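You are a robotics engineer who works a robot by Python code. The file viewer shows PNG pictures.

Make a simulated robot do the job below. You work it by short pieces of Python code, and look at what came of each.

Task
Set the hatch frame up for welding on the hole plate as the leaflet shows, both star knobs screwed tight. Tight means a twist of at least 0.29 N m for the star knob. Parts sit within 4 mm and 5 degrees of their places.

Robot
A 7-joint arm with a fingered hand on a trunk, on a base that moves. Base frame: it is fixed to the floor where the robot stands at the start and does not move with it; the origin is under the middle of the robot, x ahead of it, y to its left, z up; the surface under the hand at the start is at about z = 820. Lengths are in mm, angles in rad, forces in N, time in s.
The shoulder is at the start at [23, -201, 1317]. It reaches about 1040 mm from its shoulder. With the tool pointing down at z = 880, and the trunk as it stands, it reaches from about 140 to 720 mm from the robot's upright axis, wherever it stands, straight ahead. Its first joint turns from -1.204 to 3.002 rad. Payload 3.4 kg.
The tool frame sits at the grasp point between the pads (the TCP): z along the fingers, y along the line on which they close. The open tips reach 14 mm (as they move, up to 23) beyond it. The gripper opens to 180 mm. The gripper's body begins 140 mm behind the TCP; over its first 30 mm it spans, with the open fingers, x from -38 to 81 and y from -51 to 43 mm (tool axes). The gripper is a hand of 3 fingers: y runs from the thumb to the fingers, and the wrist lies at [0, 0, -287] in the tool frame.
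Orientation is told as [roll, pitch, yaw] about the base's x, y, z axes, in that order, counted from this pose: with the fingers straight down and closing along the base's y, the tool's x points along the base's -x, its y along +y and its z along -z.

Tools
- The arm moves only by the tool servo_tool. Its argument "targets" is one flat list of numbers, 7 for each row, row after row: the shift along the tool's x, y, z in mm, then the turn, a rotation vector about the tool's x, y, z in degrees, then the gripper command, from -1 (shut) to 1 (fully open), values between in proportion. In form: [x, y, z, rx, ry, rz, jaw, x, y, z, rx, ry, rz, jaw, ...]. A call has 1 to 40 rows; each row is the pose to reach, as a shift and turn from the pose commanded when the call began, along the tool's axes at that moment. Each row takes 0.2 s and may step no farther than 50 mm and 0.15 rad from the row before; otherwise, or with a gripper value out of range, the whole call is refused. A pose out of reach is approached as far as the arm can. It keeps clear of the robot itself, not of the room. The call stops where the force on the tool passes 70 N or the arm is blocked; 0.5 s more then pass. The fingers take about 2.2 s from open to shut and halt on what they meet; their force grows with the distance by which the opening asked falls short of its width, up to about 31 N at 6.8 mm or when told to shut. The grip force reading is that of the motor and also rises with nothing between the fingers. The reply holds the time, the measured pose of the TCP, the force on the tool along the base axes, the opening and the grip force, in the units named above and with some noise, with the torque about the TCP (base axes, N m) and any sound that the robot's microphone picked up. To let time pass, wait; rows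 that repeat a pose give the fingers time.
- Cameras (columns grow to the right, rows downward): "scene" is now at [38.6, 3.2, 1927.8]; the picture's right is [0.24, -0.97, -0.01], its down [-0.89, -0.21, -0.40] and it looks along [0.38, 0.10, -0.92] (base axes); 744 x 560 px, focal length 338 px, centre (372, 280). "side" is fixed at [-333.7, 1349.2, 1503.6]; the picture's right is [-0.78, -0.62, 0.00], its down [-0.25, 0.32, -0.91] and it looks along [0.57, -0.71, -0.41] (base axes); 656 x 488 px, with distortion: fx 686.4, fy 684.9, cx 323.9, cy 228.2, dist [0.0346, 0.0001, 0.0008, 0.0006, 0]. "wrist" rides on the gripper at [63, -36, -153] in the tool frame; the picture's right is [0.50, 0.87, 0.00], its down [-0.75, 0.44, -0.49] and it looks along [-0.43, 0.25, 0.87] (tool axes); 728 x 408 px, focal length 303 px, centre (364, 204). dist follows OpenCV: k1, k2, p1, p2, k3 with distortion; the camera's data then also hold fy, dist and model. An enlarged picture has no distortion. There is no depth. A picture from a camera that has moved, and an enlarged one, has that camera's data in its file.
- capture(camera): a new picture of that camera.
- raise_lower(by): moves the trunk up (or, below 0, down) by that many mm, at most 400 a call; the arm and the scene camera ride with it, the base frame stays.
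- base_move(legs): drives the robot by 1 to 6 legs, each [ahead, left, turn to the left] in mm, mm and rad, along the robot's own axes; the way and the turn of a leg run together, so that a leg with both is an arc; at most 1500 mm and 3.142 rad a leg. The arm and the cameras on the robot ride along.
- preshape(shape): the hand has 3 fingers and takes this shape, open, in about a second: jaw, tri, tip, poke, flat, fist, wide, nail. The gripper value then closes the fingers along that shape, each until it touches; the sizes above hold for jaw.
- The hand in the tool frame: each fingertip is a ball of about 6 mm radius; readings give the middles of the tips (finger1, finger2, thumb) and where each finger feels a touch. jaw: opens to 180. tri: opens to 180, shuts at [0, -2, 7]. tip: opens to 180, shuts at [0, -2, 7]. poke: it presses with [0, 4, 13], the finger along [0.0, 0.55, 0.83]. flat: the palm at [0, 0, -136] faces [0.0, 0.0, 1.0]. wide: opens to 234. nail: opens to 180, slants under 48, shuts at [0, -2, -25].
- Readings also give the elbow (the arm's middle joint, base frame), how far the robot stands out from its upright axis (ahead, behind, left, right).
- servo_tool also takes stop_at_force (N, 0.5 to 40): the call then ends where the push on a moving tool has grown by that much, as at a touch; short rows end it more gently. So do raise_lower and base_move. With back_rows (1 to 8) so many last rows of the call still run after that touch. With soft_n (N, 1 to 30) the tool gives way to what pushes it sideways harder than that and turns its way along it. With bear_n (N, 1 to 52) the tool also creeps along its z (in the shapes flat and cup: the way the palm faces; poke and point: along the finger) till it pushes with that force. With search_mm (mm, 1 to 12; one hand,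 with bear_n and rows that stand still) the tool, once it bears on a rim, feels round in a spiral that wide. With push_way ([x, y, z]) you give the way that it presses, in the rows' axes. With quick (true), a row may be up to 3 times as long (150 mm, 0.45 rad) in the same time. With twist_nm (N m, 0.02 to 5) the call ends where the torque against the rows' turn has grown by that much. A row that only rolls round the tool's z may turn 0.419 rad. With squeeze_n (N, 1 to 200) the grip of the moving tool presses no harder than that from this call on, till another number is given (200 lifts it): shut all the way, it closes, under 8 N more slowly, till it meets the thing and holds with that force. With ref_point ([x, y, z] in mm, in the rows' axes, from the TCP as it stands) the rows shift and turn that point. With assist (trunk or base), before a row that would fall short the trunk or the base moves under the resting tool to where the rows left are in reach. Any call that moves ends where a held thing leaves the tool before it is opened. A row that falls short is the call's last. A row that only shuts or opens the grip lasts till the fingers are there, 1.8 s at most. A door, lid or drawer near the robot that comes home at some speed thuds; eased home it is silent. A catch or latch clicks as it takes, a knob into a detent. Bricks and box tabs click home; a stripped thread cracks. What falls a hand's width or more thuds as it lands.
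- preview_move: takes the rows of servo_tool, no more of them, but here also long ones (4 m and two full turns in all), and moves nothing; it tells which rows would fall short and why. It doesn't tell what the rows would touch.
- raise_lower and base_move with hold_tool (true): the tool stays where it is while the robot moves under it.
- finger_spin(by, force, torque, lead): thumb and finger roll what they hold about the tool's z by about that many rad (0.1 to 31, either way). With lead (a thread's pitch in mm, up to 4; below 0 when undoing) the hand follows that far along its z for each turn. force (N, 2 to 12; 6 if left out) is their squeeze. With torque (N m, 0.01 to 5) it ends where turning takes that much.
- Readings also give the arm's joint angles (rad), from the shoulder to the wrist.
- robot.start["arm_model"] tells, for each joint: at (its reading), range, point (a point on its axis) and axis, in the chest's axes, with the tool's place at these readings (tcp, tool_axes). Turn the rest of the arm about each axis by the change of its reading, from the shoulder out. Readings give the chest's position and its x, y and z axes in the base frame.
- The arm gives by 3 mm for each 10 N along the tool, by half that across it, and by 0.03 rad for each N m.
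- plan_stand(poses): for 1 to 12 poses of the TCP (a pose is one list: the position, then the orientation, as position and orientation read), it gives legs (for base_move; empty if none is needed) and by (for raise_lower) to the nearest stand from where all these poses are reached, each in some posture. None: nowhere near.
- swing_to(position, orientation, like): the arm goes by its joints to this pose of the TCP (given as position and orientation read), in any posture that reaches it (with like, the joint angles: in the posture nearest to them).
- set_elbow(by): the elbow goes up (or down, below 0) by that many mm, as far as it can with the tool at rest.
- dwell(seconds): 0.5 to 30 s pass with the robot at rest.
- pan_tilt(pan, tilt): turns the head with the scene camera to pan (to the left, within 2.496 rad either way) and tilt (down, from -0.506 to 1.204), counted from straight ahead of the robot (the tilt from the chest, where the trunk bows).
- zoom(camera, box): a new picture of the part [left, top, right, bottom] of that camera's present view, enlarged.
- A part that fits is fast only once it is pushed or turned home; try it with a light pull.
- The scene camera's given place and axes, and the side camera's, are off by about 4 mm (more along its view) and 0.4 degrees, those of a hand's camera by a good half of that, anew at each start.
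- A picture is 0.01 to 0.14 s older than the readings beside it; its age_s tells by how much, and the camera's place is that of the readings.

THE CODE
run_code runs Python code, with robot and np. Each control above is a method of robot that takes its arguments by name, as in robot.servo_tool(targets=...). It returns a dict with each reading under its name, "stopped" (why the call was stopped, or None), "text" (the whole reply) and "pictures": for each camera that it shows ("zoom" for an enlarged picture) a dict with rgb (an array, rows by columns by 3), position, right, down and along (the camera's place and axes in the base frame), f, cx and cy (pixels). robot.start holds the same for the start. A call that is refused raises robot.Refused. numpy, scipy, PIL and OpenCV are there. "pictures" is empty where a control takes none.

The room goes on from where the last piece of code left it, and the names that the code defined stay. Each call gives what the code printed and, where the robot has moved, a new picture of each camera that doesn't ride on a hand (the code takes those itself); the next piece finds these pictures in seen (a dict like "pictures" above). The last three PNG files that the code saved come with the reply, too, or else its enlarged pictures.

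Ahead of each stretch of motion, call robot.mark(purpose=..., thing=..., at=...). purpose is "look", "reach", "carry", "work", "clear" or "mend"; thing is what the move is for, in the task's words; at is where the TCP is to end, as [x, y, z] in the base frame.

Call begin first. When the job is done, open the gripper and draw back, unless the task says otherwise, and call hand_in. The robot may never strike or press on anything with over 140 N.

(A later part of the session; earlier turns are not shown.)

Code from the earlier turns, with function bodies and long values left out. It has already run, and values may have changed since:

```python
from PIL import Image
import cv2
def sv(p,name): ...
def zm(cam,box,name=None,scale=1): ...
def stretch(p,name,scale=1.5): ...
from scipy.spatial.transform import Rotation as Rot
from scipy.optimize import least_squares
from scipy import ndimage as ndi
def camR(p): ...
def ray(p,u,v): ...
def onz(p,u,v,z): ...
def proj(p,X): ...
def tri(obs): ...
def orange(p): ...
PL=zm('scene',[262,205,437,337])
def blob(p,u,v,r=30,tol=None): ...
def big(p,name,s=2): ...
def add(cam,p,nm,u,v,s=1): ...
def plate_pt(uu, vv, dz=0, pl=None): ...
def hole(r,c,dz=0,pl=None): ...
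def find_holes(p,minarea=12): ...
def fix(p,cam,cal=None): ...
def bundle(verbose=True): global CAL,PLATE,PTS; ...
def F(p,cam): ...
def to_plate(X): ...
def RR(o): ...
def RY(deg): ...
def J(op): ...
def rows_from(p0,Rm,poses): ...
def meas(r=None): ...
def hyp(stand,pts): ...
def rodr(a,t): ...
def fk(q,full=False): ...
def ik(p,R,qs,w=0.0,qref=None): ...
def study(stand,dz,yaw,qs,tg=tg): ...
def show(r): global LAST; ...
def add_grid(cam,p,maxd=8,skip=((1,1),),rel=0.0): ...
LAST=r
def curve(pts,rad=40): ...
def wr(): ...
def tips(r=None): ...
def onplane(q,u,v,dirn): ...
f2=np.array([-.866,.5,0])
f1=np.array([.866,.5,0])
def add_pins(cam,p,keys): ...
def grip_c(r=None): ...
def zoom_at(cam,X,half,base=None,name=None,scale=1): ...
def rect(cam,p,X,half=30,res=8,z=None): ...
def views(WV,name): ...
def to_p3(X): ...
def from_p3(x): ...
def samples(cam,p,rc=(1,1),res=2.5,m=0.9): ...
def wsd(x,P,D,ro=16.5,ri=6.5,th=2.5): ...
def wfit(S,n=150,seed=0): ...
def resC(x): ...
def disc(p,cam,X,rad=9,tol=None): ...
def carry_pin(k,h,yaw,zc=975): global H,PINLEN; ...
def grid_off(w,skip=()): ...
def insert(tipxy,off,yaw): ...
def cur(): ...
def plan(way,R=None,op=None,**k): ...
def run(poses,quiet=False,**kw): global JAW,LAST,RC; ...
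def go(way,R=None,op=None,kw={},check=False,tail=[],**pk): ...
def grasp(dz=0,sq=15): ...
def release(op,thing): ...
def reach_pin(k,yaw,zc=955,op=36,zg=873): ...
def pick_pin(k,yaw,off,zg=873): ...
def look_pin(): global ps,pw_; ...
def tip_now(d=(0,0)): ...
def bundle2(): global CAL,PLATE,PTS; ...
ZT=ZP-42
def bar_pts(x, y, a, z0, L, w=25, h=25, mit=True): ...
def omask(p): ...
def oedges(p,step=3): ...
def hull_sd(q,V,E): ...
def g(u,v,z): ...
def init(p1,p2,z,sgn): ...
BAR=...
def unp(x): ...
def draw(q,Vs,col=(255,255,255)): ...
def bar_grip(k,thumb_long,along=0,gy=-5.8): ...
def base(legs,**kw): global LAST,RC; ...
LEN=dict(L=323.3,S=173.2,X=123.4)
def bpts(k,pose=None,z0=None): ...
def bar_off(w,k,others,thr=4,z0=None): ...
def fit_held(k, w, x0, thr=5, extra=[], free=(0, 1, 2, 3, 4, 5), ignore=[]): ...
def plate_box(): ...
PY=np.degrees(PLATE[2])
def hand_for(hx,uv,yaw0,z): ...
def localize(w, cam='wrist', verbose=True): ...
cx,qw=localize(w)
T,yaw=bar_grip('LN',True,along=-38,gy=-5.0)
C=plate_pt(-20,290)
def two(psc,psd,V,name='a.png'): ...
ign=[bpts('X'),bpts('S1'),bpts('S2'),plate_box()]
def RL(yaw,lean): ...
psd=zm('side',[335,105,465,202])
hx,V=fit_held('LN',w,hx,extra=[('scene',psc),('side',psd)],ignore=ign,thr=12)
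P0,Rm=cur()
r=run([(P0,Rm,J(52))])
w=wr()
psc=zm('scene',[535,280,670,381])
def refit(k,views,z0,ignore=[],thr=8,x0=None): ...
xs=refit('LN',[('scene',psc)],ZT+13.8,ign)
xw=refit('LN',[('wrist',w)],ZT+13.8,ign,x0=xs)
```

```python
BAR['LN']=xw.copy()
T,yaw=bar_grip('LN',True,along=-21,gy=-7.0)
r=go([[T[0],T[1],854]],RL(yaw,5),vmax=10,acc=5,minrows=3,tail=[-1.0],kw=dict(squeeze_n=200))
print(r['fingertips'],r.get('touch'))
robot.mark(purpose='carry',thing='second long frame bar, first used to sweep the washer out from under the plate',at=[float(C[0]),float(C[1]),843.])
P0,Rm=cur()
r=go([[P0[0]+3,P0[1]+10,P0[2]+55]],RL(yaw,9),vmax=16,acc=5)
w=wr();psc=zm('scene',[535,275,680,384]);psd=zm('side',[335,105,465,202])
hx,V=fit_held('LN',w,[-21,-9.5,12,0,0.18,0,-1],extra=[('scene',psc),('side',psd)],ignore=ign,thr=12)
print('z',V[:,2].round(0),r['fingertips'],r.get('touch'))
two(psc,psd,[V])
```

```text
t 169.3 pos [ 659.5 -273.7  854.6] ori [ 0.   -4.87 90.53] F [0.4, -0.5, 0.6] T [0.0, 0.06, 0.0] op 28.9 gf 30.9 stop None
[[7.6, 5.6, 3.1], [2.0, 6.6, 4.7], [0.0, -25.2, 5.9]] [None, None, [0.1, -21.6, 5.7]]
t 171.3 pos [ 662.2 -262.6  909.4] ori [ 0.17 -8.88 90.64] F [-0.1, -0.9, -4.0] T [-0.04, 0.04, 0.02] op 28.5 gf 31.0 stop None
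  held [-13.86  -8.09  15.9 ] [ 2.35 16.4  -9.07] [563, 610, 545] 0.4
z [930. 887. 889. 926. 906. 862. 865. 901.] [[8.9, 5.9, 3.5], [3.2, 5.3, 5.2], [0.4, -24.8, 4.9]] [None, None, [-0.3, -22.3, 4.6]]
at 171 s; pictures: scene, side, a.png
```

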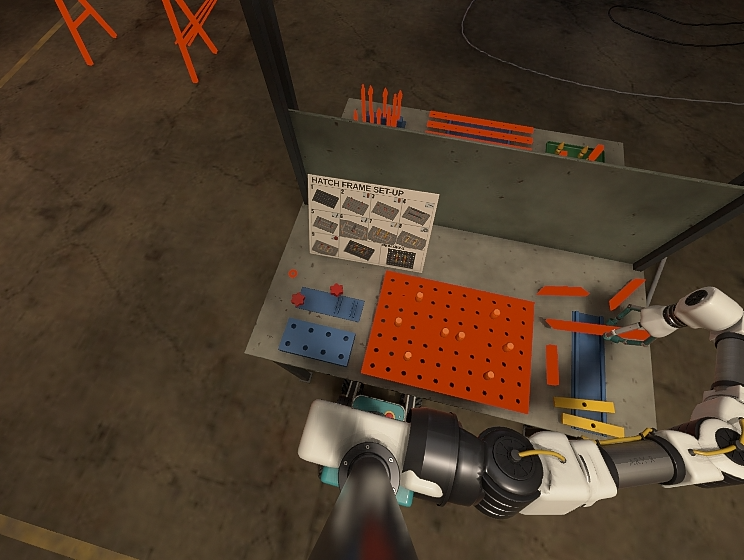

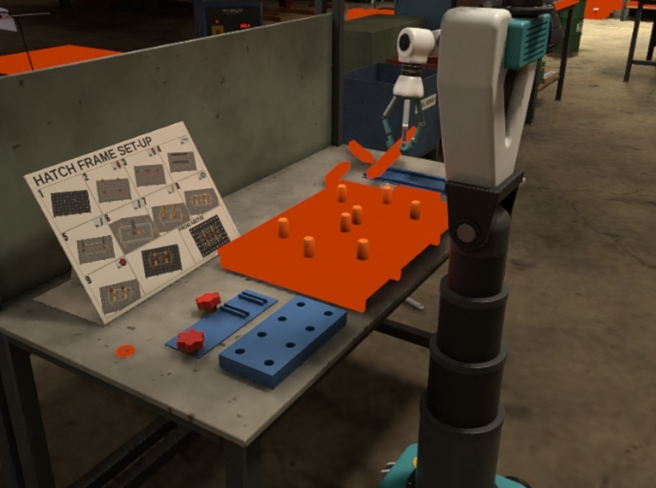

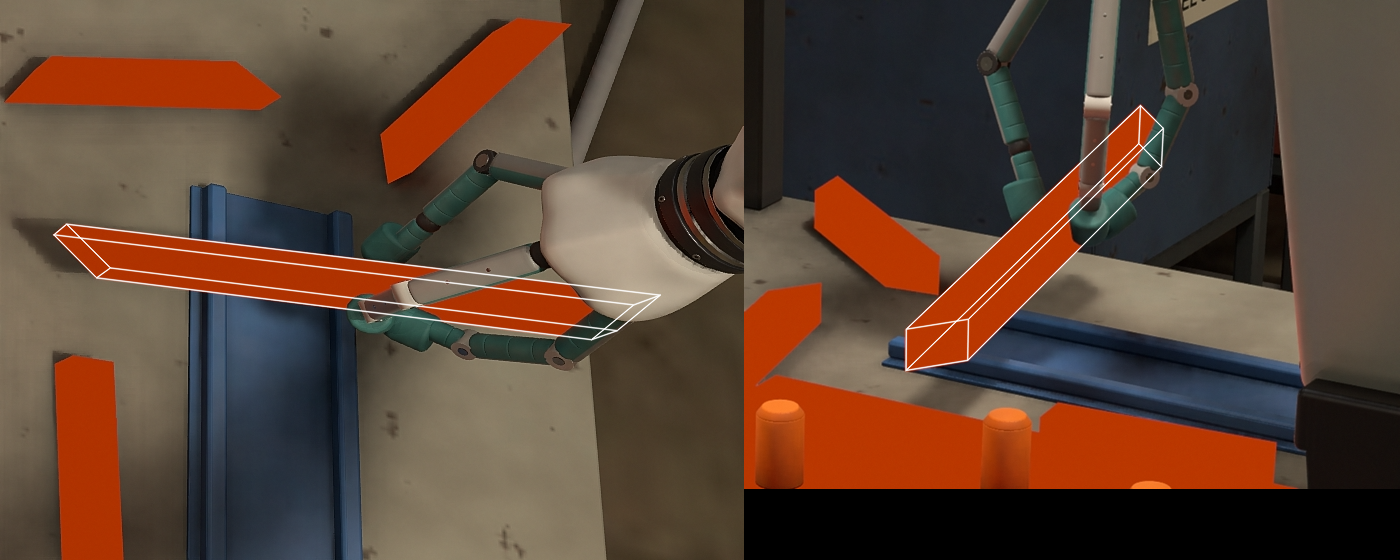

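```python
pa=zm('scene',[395,180,455,280],'a.png',1.5);pb=zm('side',[165,112,265,262],'b.png',2)
pc=zm('side',[205,230,265,285],'c.png',1.5)
```

```text
at 171 s; pictures: a.png, b.png, c.png
```

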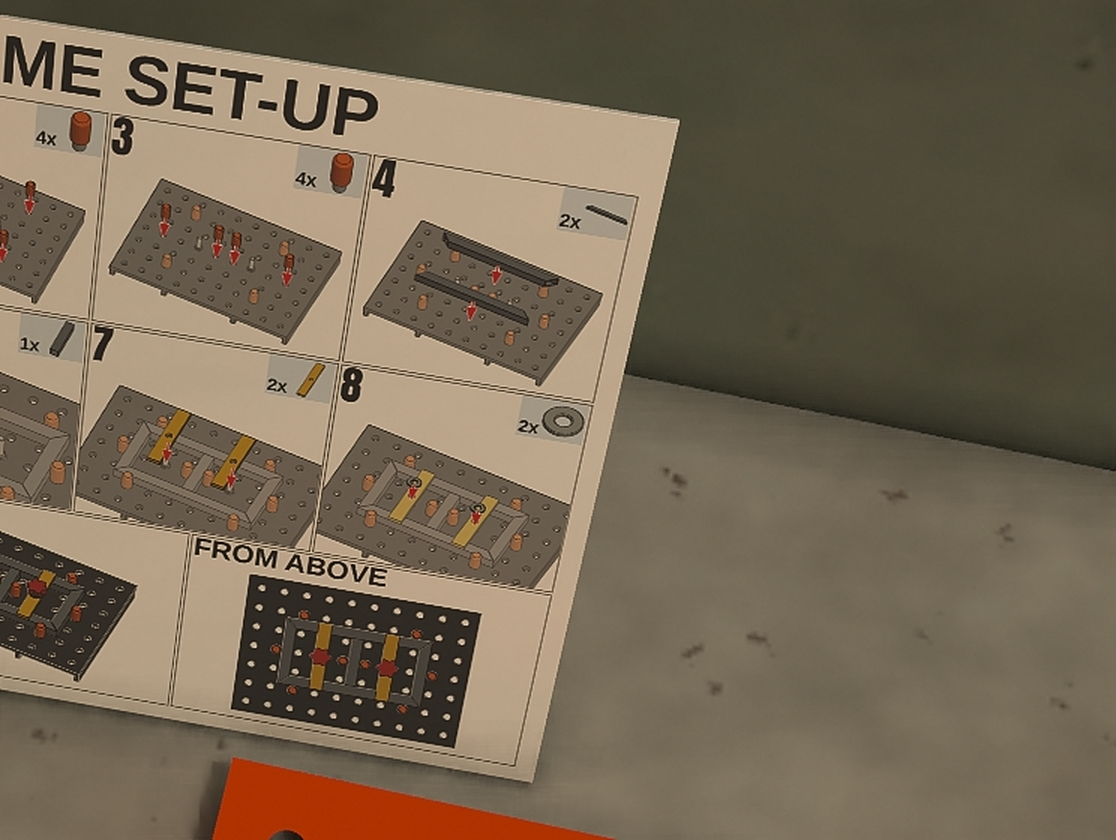

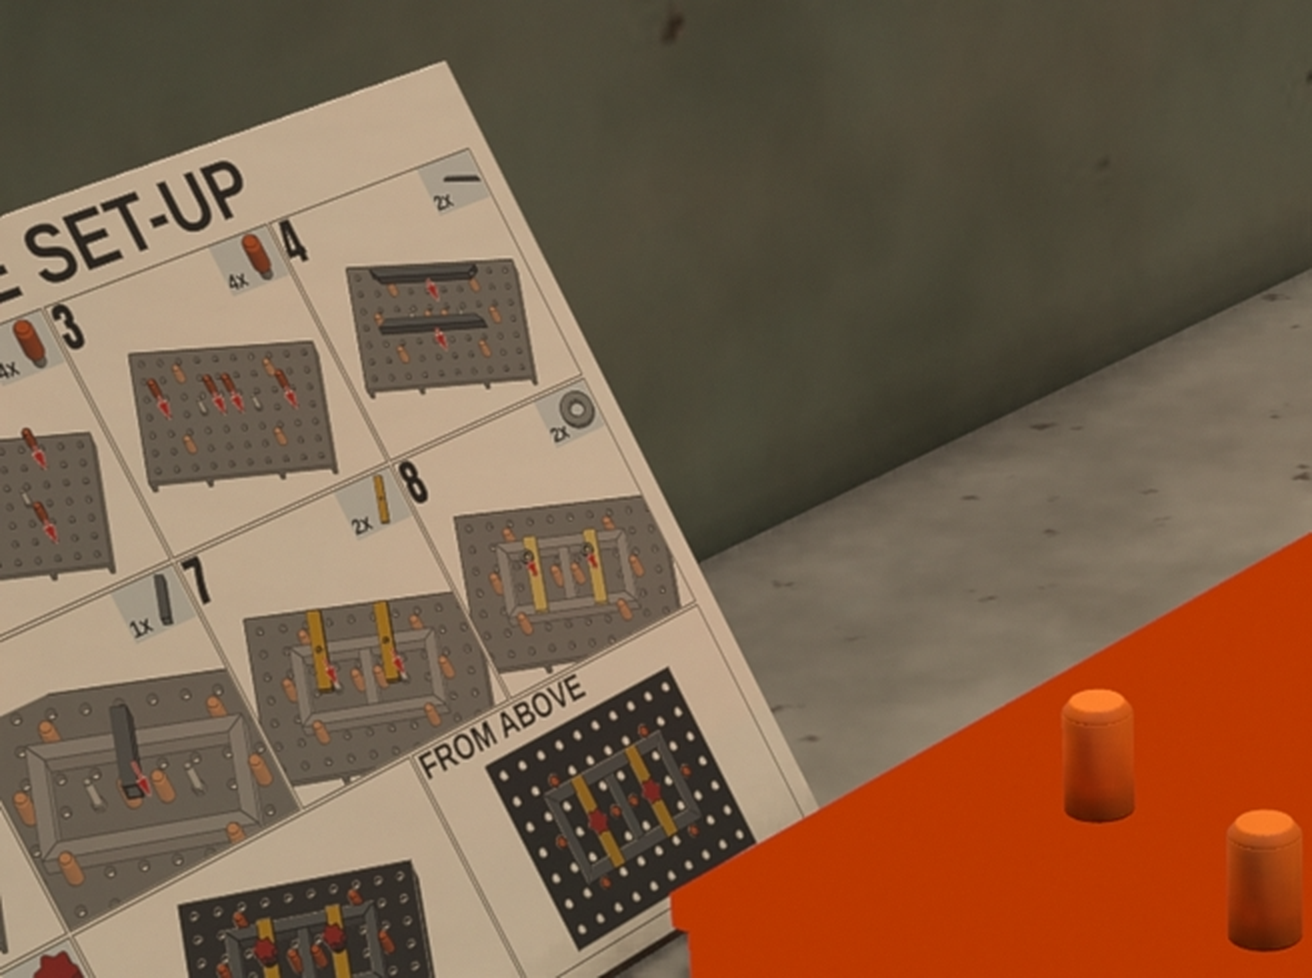

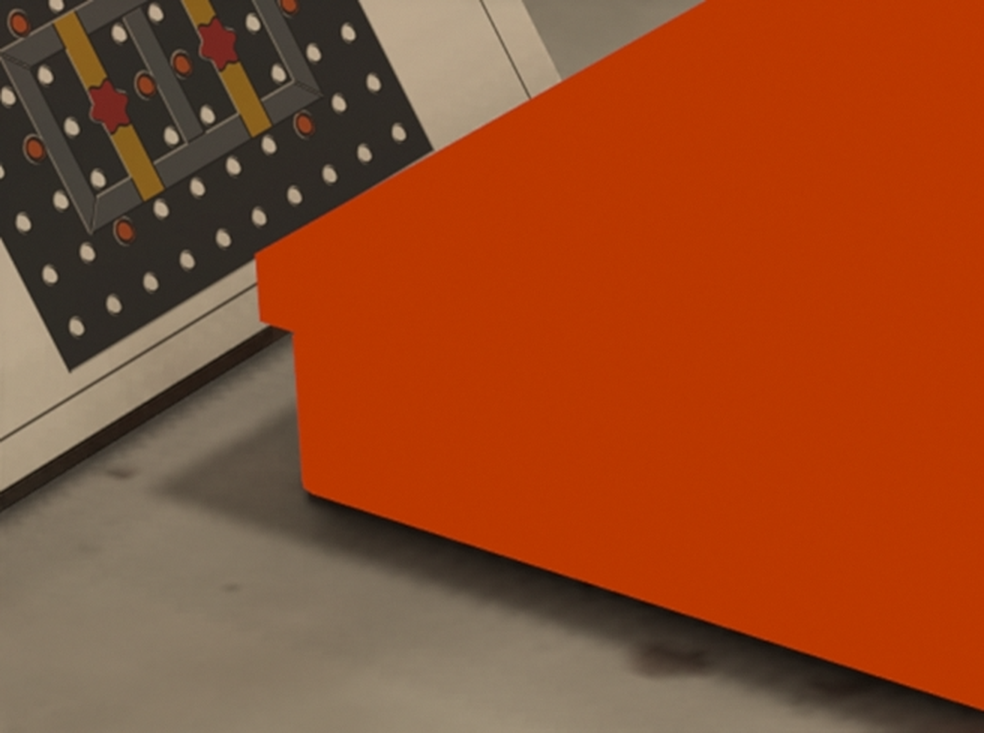

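```python
def p3(X): return np.r_[to_plate(X),X[2]-ZT]
qa,qb,qc=fix(pa,'scene'),fix(pb,'side'),fix(pc,'side')
LT,e=tri([(qa,679/1.5,120/1.5),(qb,444/2,61/2)]);print('leaflet top',p3(LT),e)
LB,e=tri([(qa,532/1.5,781/1.5),(fix(PL,'scene'),428/1.5,100/1.5)]);print('leaflet foot',p3(LB),e)
print('rib end',p3(onz(qc,306/1.5,491/1.5,ZT)),'foot line',p3(onz(qc,0,511/1.5,ZT)),p3(onz(qc,270/1.5,338/1.5,ZT)))
sc=fix(seen['scene'],'scene')
for uv in [(292,111),(520,149),(742,187)]:
    d=ray(sc,*uv);o=sc['position'];t=(430-to_plate(o)[1])/(to_plate(o+d)[1]-to_plate(o)[1]);print('wall top',p3(o+d*t))
def P3(u,v,h): X=plate_pt(u,v);X[2]=ZT+h;return X
RIB=np.array([-105.,174.])
def tip_at(th,s,o):
    t=np.radians(th);return RIB+s*np.array([-np.sin(t),-np.cos(t)])-o*np.array([np.cos(t),-np.sin(t)])
def held_level(hx,lean):
    # bar pose in the tool after it has pivoted about the pinch to level
    f=np.array(LAST['fingertips']);a=f[2];b=(f[0]+f[1])/2;ax=(b-a)/np.linalg.norm(b-a);c=(a+b)/2
    Rb=Rot.from_rotvec(hx[3:6]).as_matrix();Rh=RL(0,lean)
    fz=lambda t:(Rh@rodr(ax,t[0])@Rb)[2,0]
    t=least_squares(fz,[0.]).x[0];Q=rodr(ax,t);return c+Q@(hx[:3]-c),Q@Rb
def hand_pose(hx,th,tip,lean,hb):
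    cb,Rb=held_level(hx,lean);Rh=RL(0,lean);xb=(Rh@Rb)[:,0]
    want=PY-th          # heading of the bar from tip to rear end
    yaw=want-np.degrees(np.arctan2(xb[1],xb[0]));yaw%=360;Rh=RL(yaw,lean)
    tipb=cb+Rb@np.array([-LEN['L']/2,-12.4,0]);X=P3(tip[0],tip[1],0)-Rh@tipb
    g=cb+Rb@np.array([18,0,0]);X[2]=ZT+hb+12.4-(Rh@g)[2]
    return X,Rh,yaw
def hand_caps(X,Rh):
    f=np.array(LAST['fingertips']);out=[]
    for t,d in zip(f,(f1,f2,np.array([0,-1.,0]))):
        r=t@d;lat=t-d*r;lat[2]=0
        ch=[t,d*(r+28)+lat*.8+[0,0,-19],d*(55+r*0.25)+lat*.5+[0,0,-70],d*33+[0,0,-138]]
        for a,b in zip(ch,ch[1:]):
            for s in np.linspace(0,1,8): out.append((a+(b-a)*s,7.5))
        out.append((t+d*11+[0,0,0],10))
    out+=[(np.array([0,0,-165.]),48),(np.array([0,0,-215.]),40),(np.array([0,0,-287.]),58),(np.array([67,-38,-162.]),20)]
    return [(X+Rh@p,r) for p,r in out]
LB3,LT3=p3(LB),p3(LT)
def d_leaf(x):
    e1=np.array([-1,-0.045,0]);e1/=np.linalg.norm(e1);e2=LT3-LB3;L=np.linalg.norm(e2);e2/=L
    a=np.clip((x-LB3)@e1,0,420);b=np.clip((x-LB3)@e2,0,L);return np.linalg.norm(x-LB3-a*e1-b*e2)-2
def d_plate(x): return np.linalg.norm(np.maximum(np.abs(x-[0,0,36])-[255,180,6],0))
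def clear(X,Rh):
    c=[(p3(p),r) for p,r in hand_caps(X,Rh)]
    CH=np.array(LAST['chest position']);CA=np.array(LAST['chest axes']).T
    q,e,el=ik(CA.T@(X-CH),CA.T@Rh,np.array([1.3,.6,-1.6,1.2,-1.6,1.3,-.3]));_,_,pts,axs=fk(q,True)
    wc=CA@pts[5]+CH;a5=CA@axs[4];a6=CA@axs[5]
    blk=max(p3(wc+a5*45-a6*s)[1] for s in (110,-55))
    return dict(leaf=round(min(d_leaf(x)-r for x,r in c)),plate=round(min(d_plate(x)-r for x,r in c)),wall=round(430-max(x[1]+r for x,r in c)),block=round(430-blk),j4=round(q[3],2),j7=round(q[6],2),e=round(e))
ENT=[(58,-12,30),(50,20,29),(42,42,29),(34,57,28.5),(26,66,28),(23,80,28),(23,94,28)]
SWP=[(30,97,28),(40,103,28),(50,112,28),(55,117,33),(60,121,39),(66,120,45)]
for th,s,o in ENT+SWP:
    tp_=tip_at(th,s,o);X,Rh,yw=hand_pose(hx,th,tp_,12,3)
    print(th,s,o,'tip',tp_.round(0),'rear v',round(tp_[1]+323.3*np.cos(np.radians(th))),'tcp',X.round(0),round(yw),clear(X,Rh))
```

```text
leaflet top [-136.28  365.66  265.04] [0.3, 0.3]
leaflet foot [-130.08  216.7     3.97] [0.5, 0.5]
rib end [-253.26  174.39    0.  ] foot line [-285.16  211.23    0.  ] [-213.95  215.31    0.  ]
wall top [-599.39  430.    424.55]
wall top [ 40.62 430.   427.9 ]
wall top [585.94 430.   427.71]
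58 -12 30 tip [-111.  206.] rear v 377 tcp [790. 167. 844.] 119 {'leaf': 161, 'plate': 68, 'wall': 55, 'block': 67, 'j4': np.float64(0.82), 'j7': np.float64(-0.24), 'e': 0}
50 20 29 tip [-139.  183.] rear v 391 tcp [785. 207. 844.] 127 {'leaf': 126, 'plate': 67, 'wall': 46, 'block': 54, 'j4': np.float64(0.81), 'j7': np.float64(-0.32), 'e': 0}
42 42 29 tip [-155.  162.] rear v 402 tcp [781. 238. 844.] 135 {'leaf': 93, 'plate': 65, 'wall': 39, 'block': 44, 'j4': np.float64(0.78), 'j7': np.float64(-0.41), 'e': 0}
34 57 28.5 tip [-161.  143.] rear v 411 tcp [777. 261. 844.] 143 {'leaf': 67, 'plate': 63, 'wall': 34, 'block': 37, 'j4': np.float64(0.75), 'j7': np.float64(-0.52), 'e': 0}
26 66 28 tip [-159.  127.] rear v 418 tcp [774. 279. 844.] 151 {'leaf': 44, 'plate': 63, 'wall': 30, 'block': 31, 'j4': np.float64(0.7), 'j7': np.float64(-0.64), 'e': 0}
23 80 28 tip [-162.  111.] rear v 409 tcp [762. 289. 844.] 154 {'leaf': 28, 'plate': 54, 'wall': 40, 'block': 35, 'j4': np.float64(0.76), 'j7': np.float64(-0.64), 'e': 0}
23 94 28 tip [-168.   98.] rear v 396 tcp [749. 293. 844.] 154 {'leaf': 16, 'plate': 41, 'wall': 53, 'block': 44, 'j4': np.float64(0.84), 'j7': np.float64(-0.59), 'e': 0}
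30 97 28 tip [-178.  104.] rear v 384 tcp [743. 284. 844.] 147 {'leaf': 25, 'plate': 34, 'wall': 62, 'block': 54, 'j4': np.float64(0.91), 'j7': np.float64(-0.45), 'e': 0}
40 103 28 tip [-193.  113.] rear v 361 tcp [732. 275. 844.] 137 {'leaf': 37, 'plate': 23, 'wall': 82, 'block': 71, 'j4': np.float64(1.02), 'j7': np.float64(-0.25), 'e': 0}
50 112 28 tip [-209.  123.] rear v 331 tcp [718. 271. 844.] 127 {'leaf': 45, 'plate': 10, 'wall': 106, 'block': 90, 'j4': np.float64(1.14), 'j7': np.float64(-0.03), 'e': 0}
55 117 33 tip [-220.  134.] rear v 319 tcp [715. 273. 844.] 122 {'leaf': 45, 'plate': 8, 'wall': 115, 'block': 96, 'j4': np.float64(1.17), 'j7': np.float64(0.08), 'e': 0}
60 121 39 tip [-229.  147.] rear v 309 tcp [714. 276. 844.] 117 {'leaf': 45, 'plate': 8, 'wall': 122, 'block': 100, 'j4': np.float64(1.2), 'j7': np.float64(0.18), 'e': 0}
66 120 45 tip [-233.  166.] rear v 298 tcp [716. 274. 844.] 111 {'leaf': 51, 'plate': 10, 'wall': 130, 'block': 104, 'j4': np.float64(1.22), 'j7': np.float64(0.29), 'e': 0}
at 171 s; pictures: none, as the robot has not moved
```

```python
X,Rh,yw=hand_pose(hx,58,tip_at(58,-14,31),12,3)
P0,Rm=cur()
r=go([[P0[0]+20,P0[1]+40,950],[X[0],X[1]-25,950],[X[0],X[1],910]],Rh,rad=[30,30],vmax=32,acc=7,turn=(0.15,0.9),check=True)
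print(r['fingertips'],r['joint angles'])
def look_bar(thr=6,sc_half=60):
    global hx,w,V,psc,psd,cx,qw
    w=wr();P0,Rm=meas();c=P0+Rm@hx[:3]
    psc=zoom_at('scene',c,sc_half);psd=zoom_at('side',c,75)
    hx,V=fit_held('LN',w,hx,extra=[('scene',psc),('side',psd)],ignore=[plate_box()],thr=thr)
    v=np.array([p3(a) for a in V]);tipi=np.argmin(v[:2,0]);t=v[tipi];e=v[1-tipi];th=np.degrees(np.arctan2(*(e-t)[:2]))
    d=np.array([-np.sin(np.radians(th)),-np.cos(np.radians(th))]);n=np.array([-d[1],d[0]])
    print('  tip',t[:2].round(1),'bottom h tip/rear',v[4+tipi,2].round(1),v[5-tipi,2].round(1),'theta',th.round(1),'s',((t[:2]-RIB)@d).round(1),'o',(-(t[:2]-RIB)@n).round(1))
    two(psc,psd,[V]);Image.fromarray(draw(fix(w,'wrist'),[V])).resize((1456,816),Image.LANCZOS).save('b.png')
look_bar(10)
```

```text
t 176.0 pos [790.3 166.3 910.1] ori [  0.   -12.2  119.52] F [0.1, -0.6, -3.8] T [-0.1, -0.03, -0.01] op 28.3 gf 31.0 stop None
[[8.9, 5.9, 3.5], [3.2, 5.3, 5.2], [0.4, -24.8, 4.9]] [1.295, 0.656, -1.424, 0.944, -1.531, 1.445, -0.159]
  held [-12.3   -9.44  17.51] [ 3.39 21.16 -9.73] [558, 902, 579] 0.36
  tip [-107.6  206. ] bottom h tip/rear 40.1 92.3 theta 57.5 s -15.0 o 28.4
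at 176 s; pictures: scene, side, a.png, b.png
```

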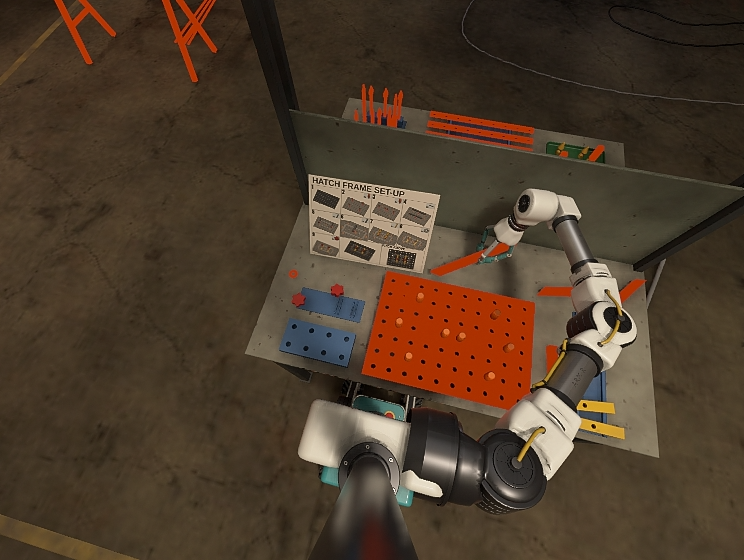

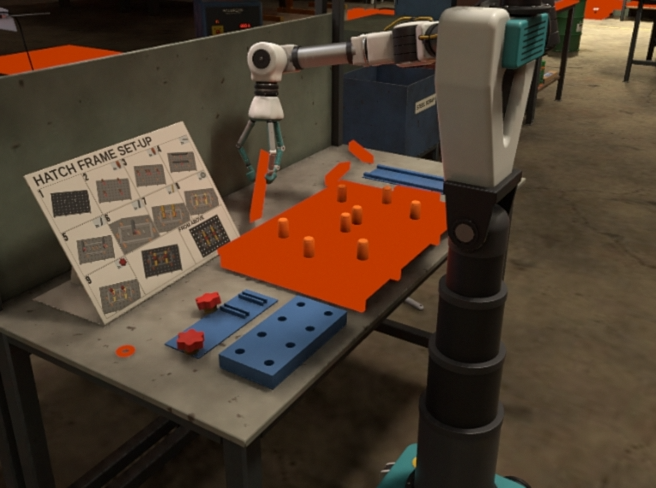

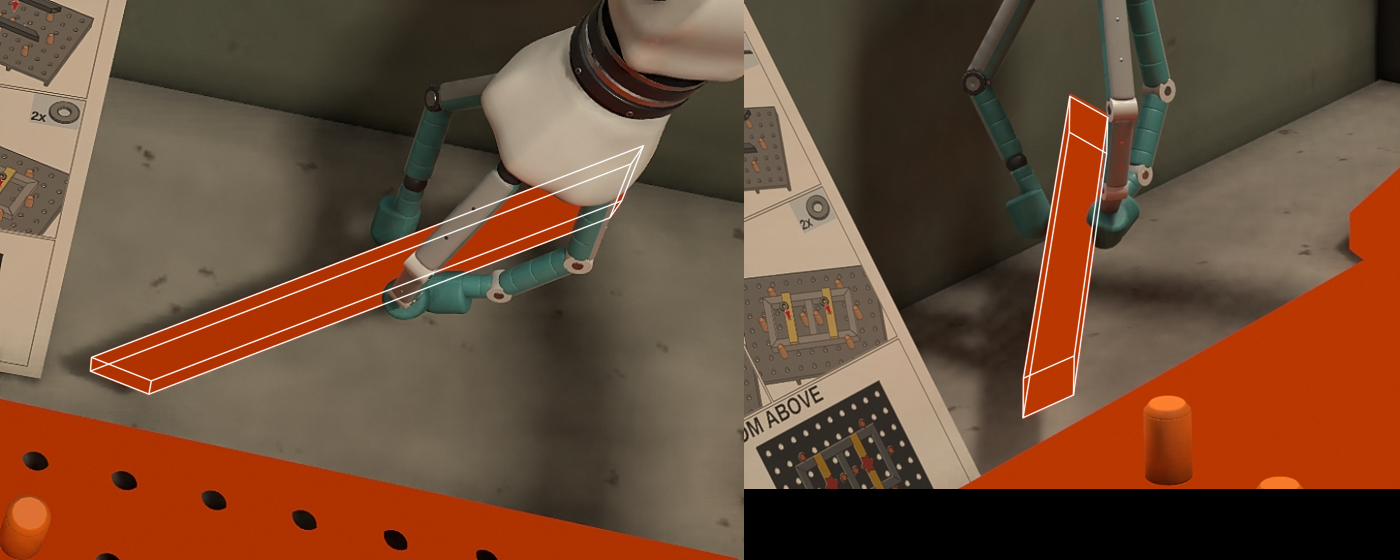

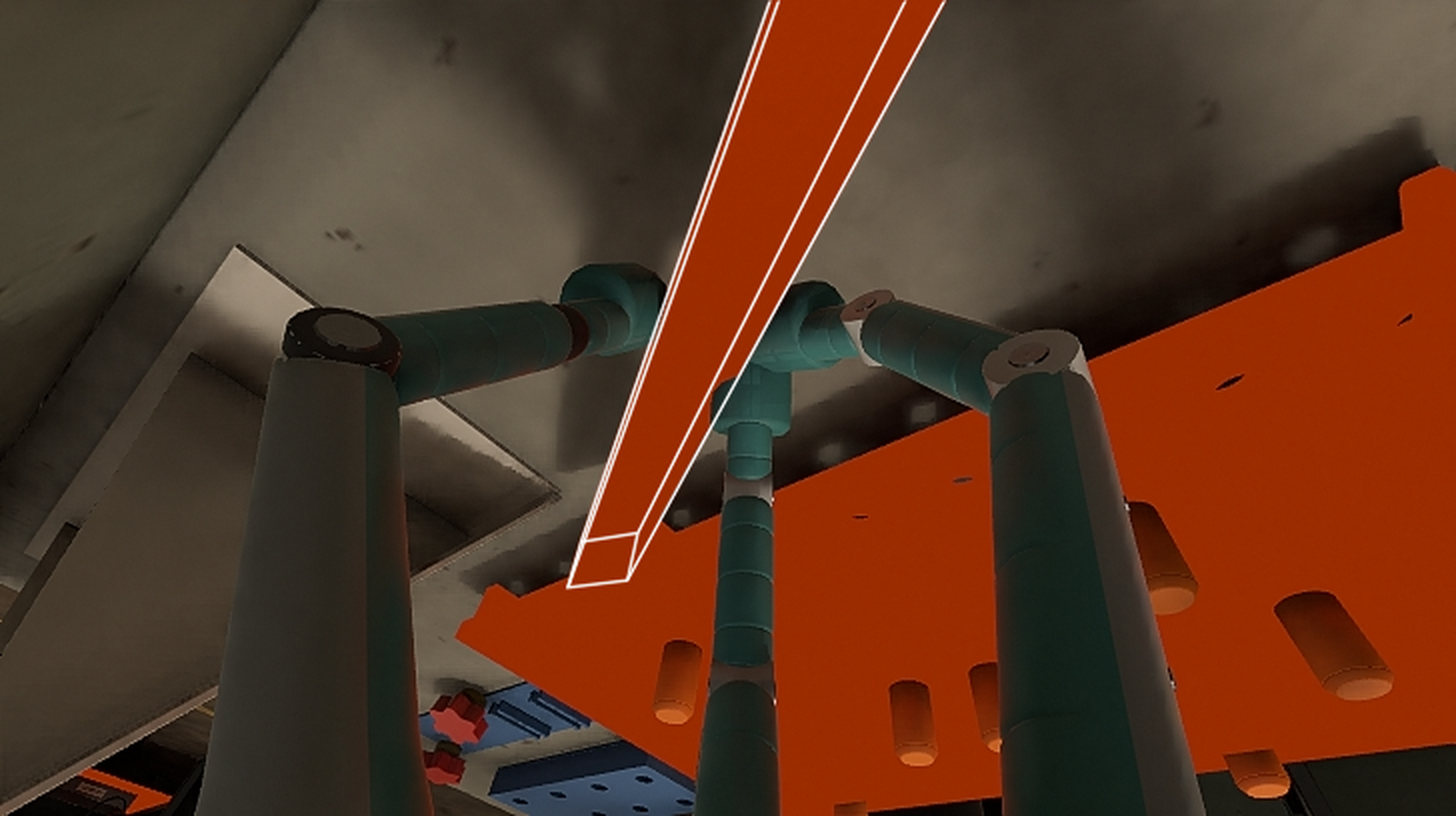

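```python
def bar_path(keys,lean,hb=3,step=6,dyaw=0):
    K=np.array(keys,float);out=[]
    for a,b in zip(K,K[1:]):
        Xa=hand_pose(hx,a[0],tip_at(*a),lean,hb)[0];Xb=hand_pose(hx,b[0],tip_at(*b),lean,hb)[0]
        n=int(np.ceil(max(np.linalg.norm(Xb-Xa),np.linalg.norm(tip_at(*b)-tip_at(*a)))/step))
        for t in np.linspace(0,1,n+1)[1:]:
            k=a+(b-a)*t;X,Rh,yw=hand_pose(hx,k[0],tip_at(*k),lean,hb);out.append((X,Rot.from_euler('z',dyaw,degrees=True).as_matrix()@Rh,-1.0))
    return out
X,Rh,yw=hand_pose(hx,58,tip_at(58,-13,31),10,3)
r=go([X],Rh,vmax=14,acc=5,kw=dict(stop_at_force=10))
look_bar(12)
```

```text
t 179.2 pos [791.  167.9 844.8] ori [  0.06 -10.2  118.66] F [0.3, -0.3, -3.1] T [-0.01, 0.07, -0.01] op 28.3 gf 31.5 stop None
  held [-13.3   -7.4   14.81] [  2.3   11.42 -10.46] [684, 811, 320] 0.33
  tip [-108.2  204.4] bottom h tip/rear -1.4 7.2 theta 57.2 s -13.8 o 27.3
at 179 s; pictures: scene, side, a.png, b.png
```

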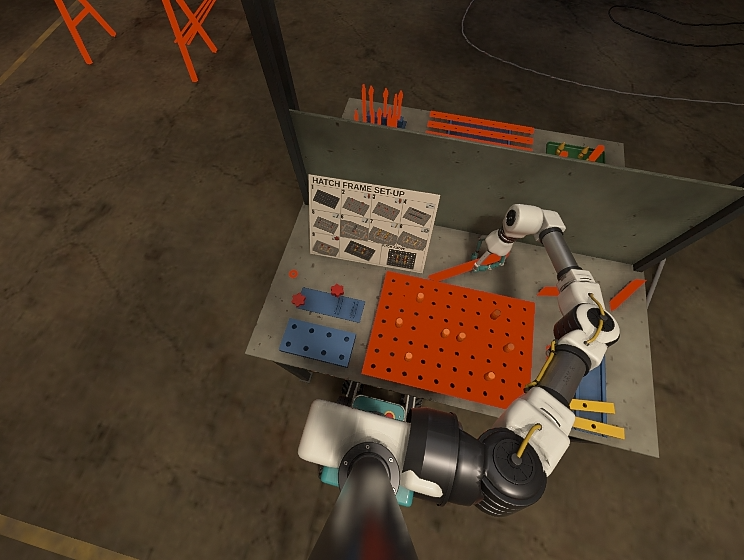

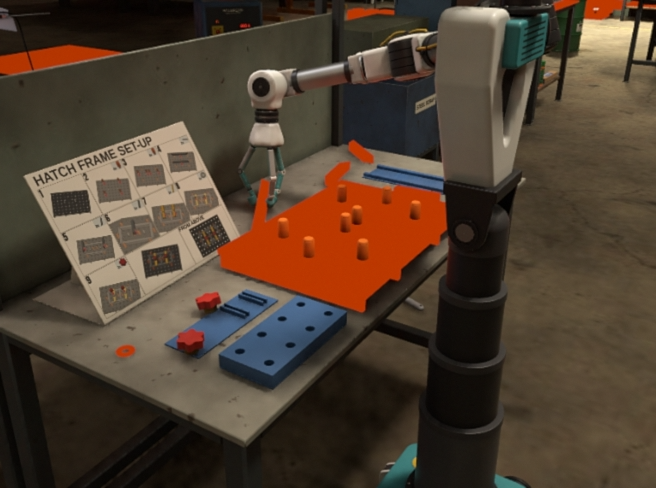

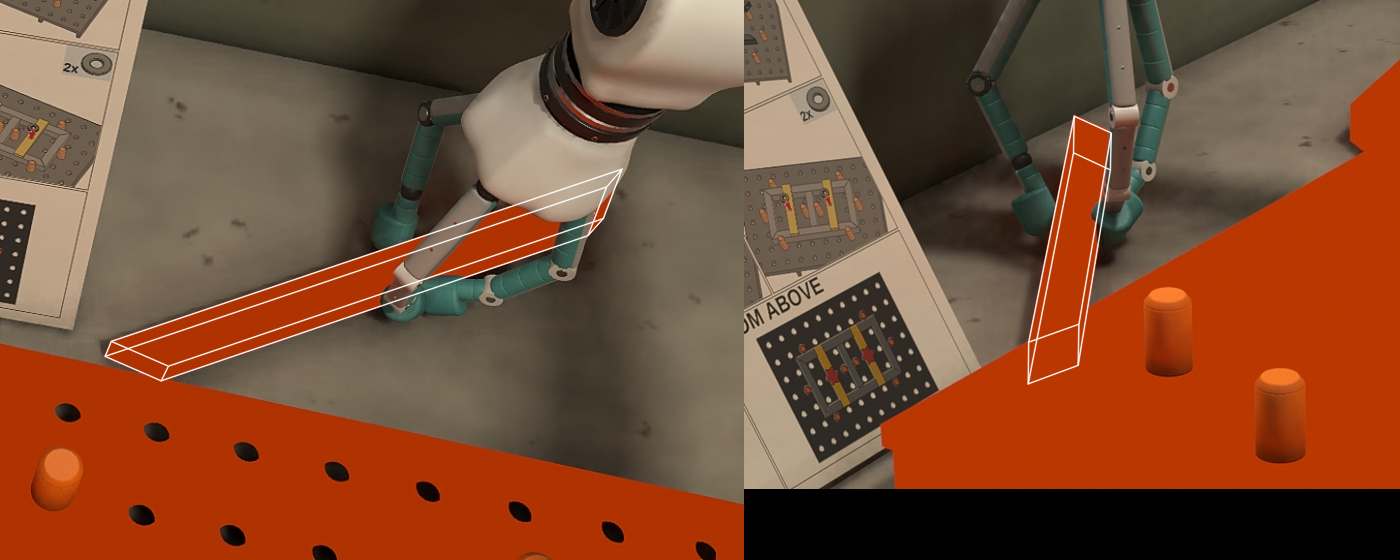

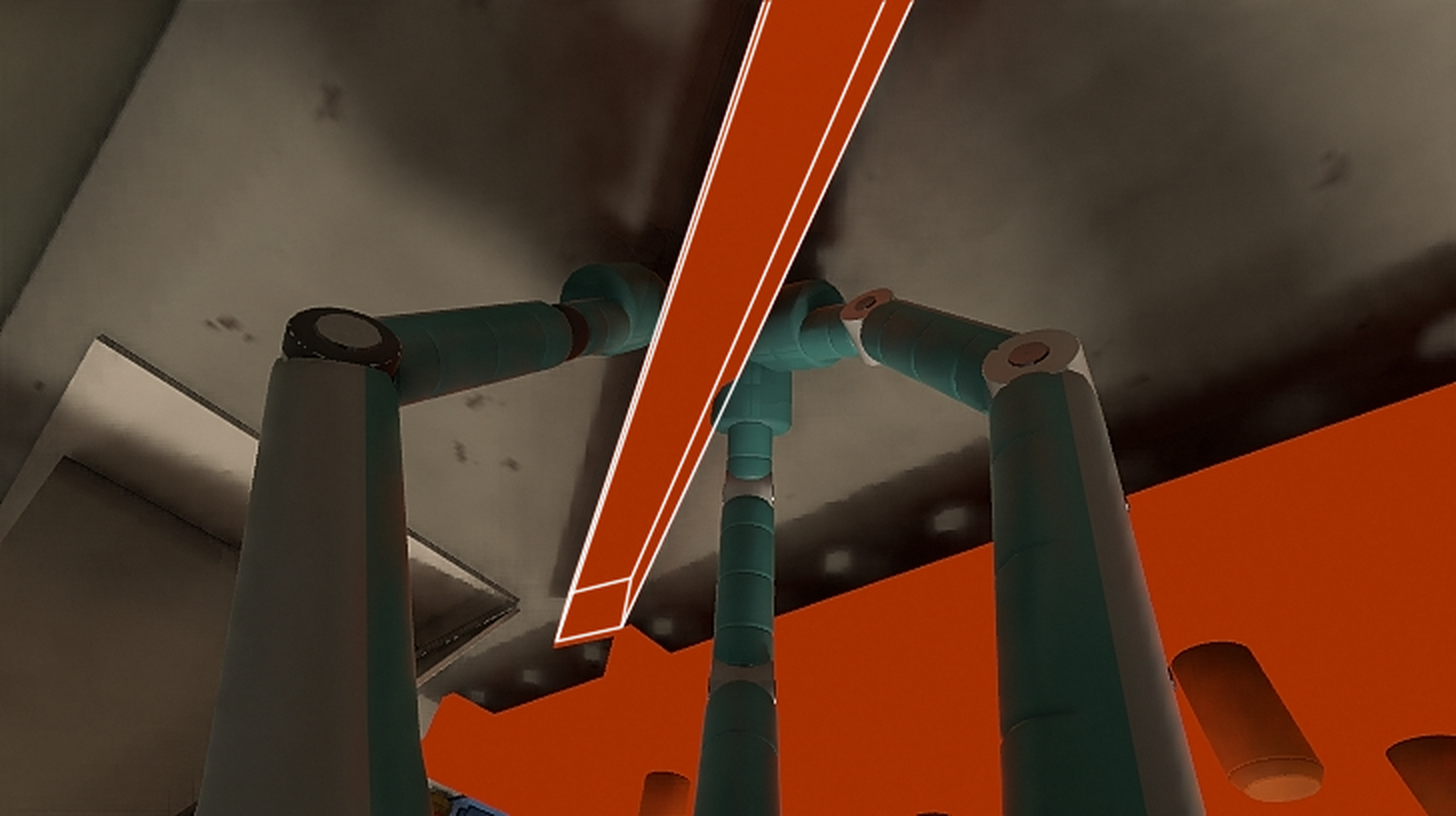

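```python
robot.mark(purpose='work',thing='washer under the plate: slide the bar in beside it',at=[775.,279.,844.])
poses=bar_path([(57.2,-13.8,28),(50,20,30),(42,42,29.5),(34,56,29),(26,64,28.5)],12,hb=2.5,step=5.2);print(len(poses))
r=run(poses,stop_at_force=7);print(r['fingertips'],r['joint angles'])
look_bar(6)
th_=np.linspace(0,2*np.pi,40)
def ring(q,c,im=None,col=(0,255,255),rs=(16,6.7),h=2.5):
    im=q['rgb'].copy() if im is None else im
    for rr in rs:
        for p_ in proj(q,np.array([P3(c[0]+rr*np.cos(t),c[1]+rr*np.sin(t),h) for t in th_])): cv2.circle(im,(int(p_[0]),int(p_[1])),1,col,-1)
    return im
zw=fix(zoom_at('wrist',P3(-170,140,5),70),'wrist');Image.fromarray(ring(zw,(-179,120.3),draw(zw,[V]))).resize((1456,816)).save('c.png')
```

```text
24
t 185.2 pos [775.7 280.2 843.5] ori [  0.06 -12.09 149.94] F [0.2, -0.2, -3.5] T [0.01, 0.04, 0.0] op 28.2 gf 30.5 stop None
[[8.1, 4.3, 3.0], [4.3, 5.5, 5.2], [0.4, -24.8, 4.9]] [1.25, 0.361, -1.484, 0.73, -1.581, 1.438, -0.599]
  held [-15.52  -5.38  15.23] [  2.82  11.38 -10.55] [505, 432, 85] 0.43
  tip [-157.7  126.1] bottom h tip/rear 3.3 1.4 theta 25.9 s 66.1 o 26.5
at 185 s; pictures: scene, side, a.png, b.png, c.png
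```

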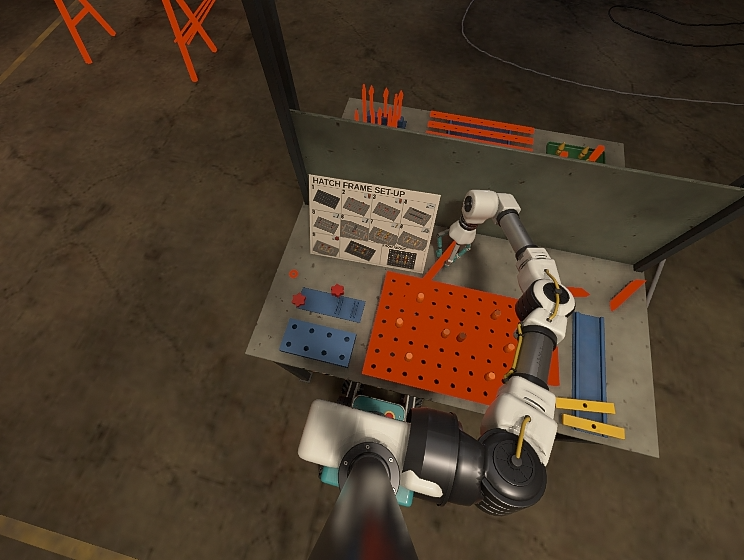

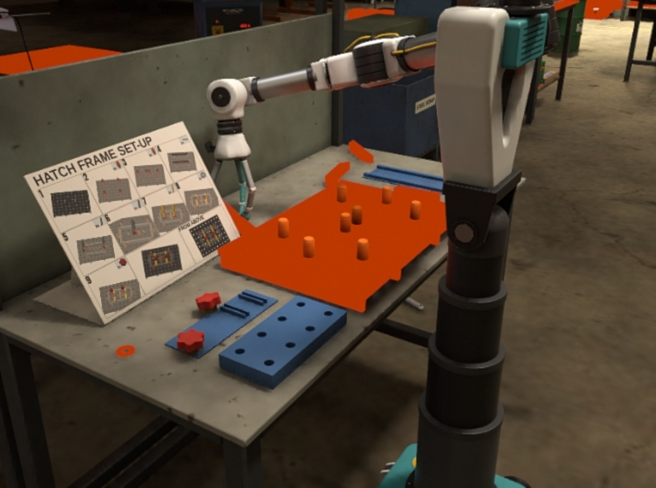

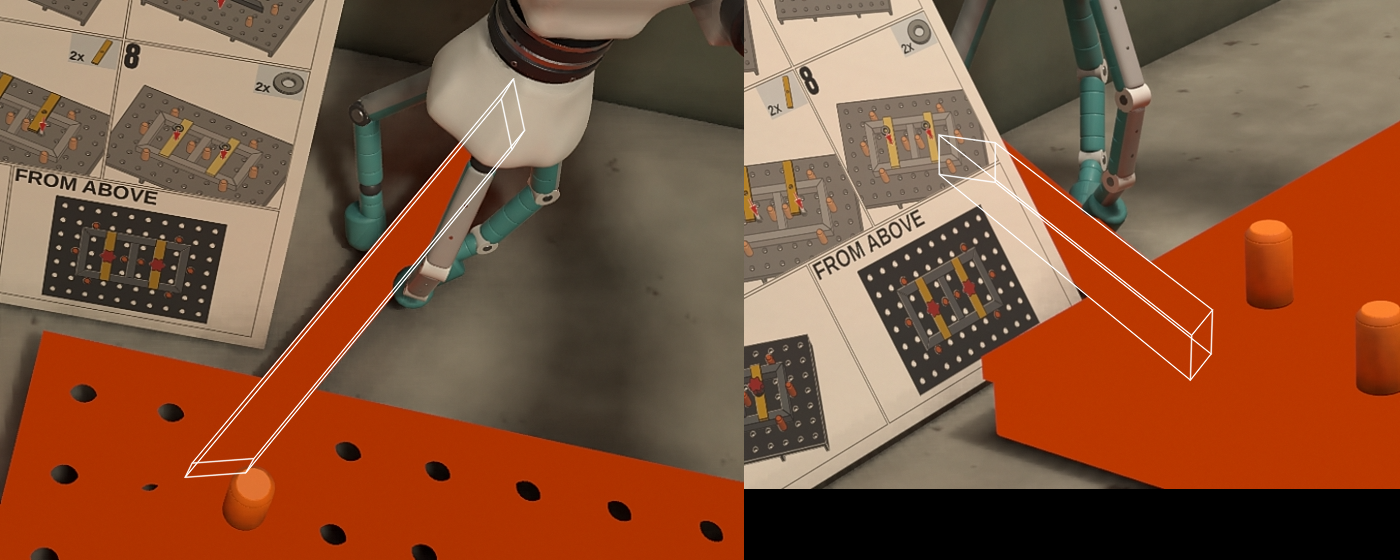

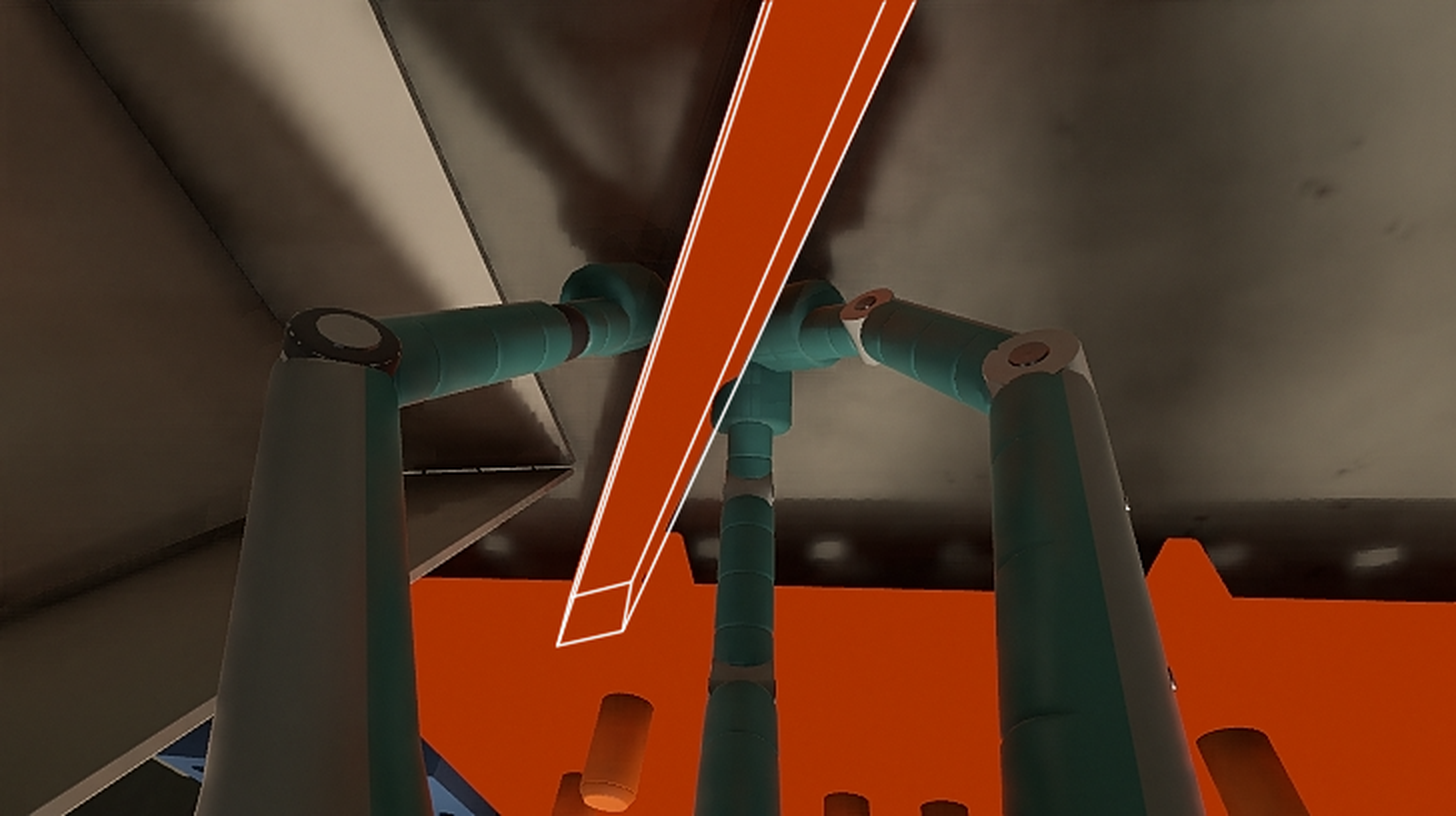

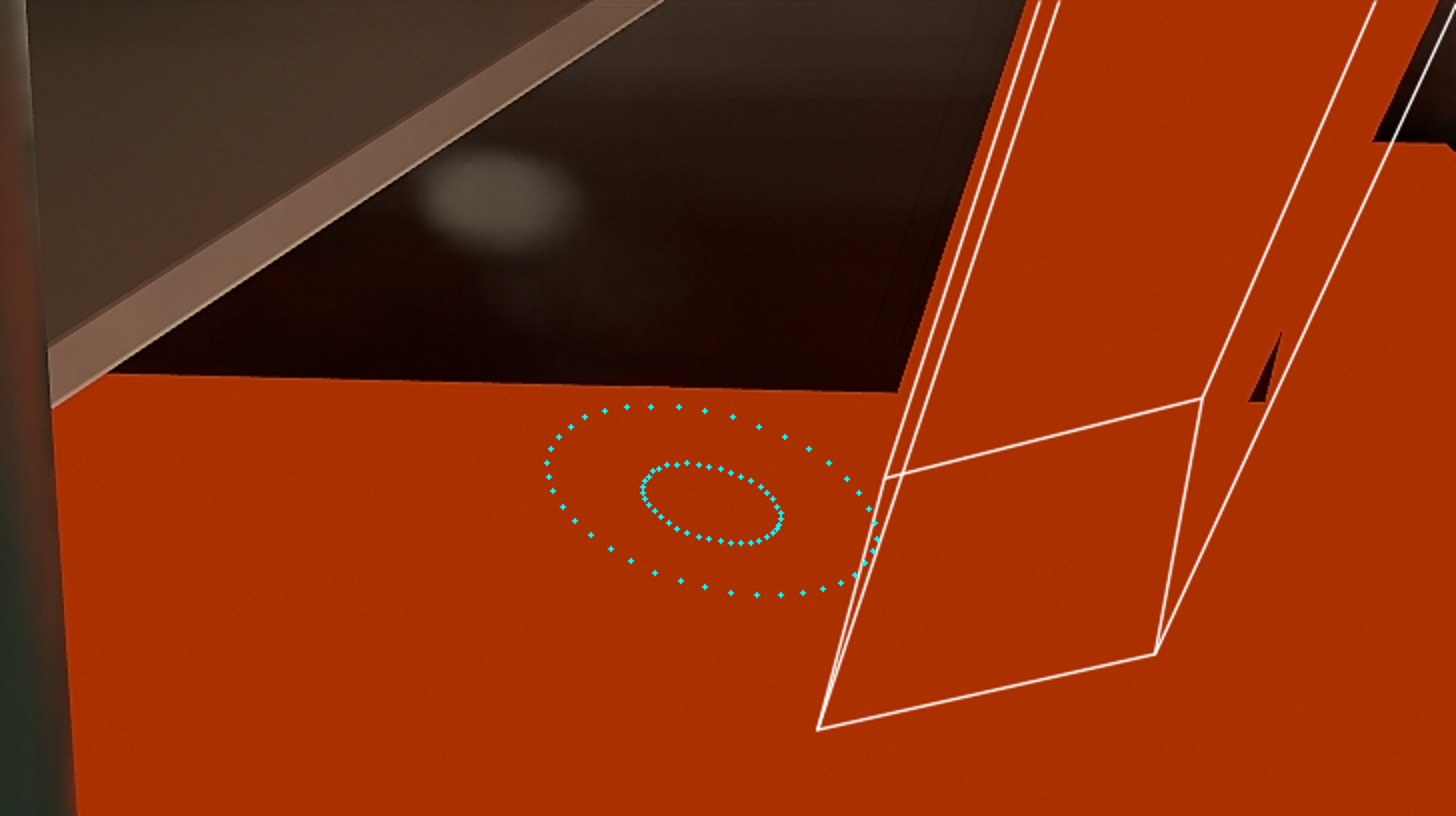

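```python
hx=np.r_[-13.3,-7.4,14.8,np.radians([2.3,11.42,-10.46]),-1];hx_keep=hx.copy()
robot.mark(purpose='work',thing='washer under the plate: sweep it out with the bar',at=[732.,275.,844.])
poses=bar_path([(26,64,28.5),(23,78,28),(23,95,28),(30,99,28),(42,106,28)],12,hb=2.5,step=5.2);print(len(poses))
r=run(poses,stop_at_force=7);print(r['fingertips'],r['joint angles'])
look_bar(6)
zw=fix(zoom_at('wrist',P3(-190,145,5),70),'wrist');Image.fromarray(ring(zw,(-201,133),draw(zw,[V]))).resize((1456,816)).save('c.png')
```

```text
16
t 189.1 pos [726.  274.4 844.8] ori [  0.17 -12.09 133.96] F [-0.1, 0.5, -3.8] T [0.02, 0.04, -0.05] op 28.3 gf 30.9 stop None
[[8.1, 4.3, 3.0], [3.8, 6.9, 4.9], [0.4, -24.8, 4.9]] [1.208, 0.541, -1.477, 1.084, -1.6, 1.365, -0.157]
  held [-13.51  -7.41  14.4 ] [ 1.27 13.06 -9.44] [500, 390, 213] 0.37
  tip [-197.3  113.4] bottom h tip/rear 0.4 6.9 theta 42.9 s 107.2 o 26.4
at 189 s; pictures: scene, side, a.png, b.png, c.png
```

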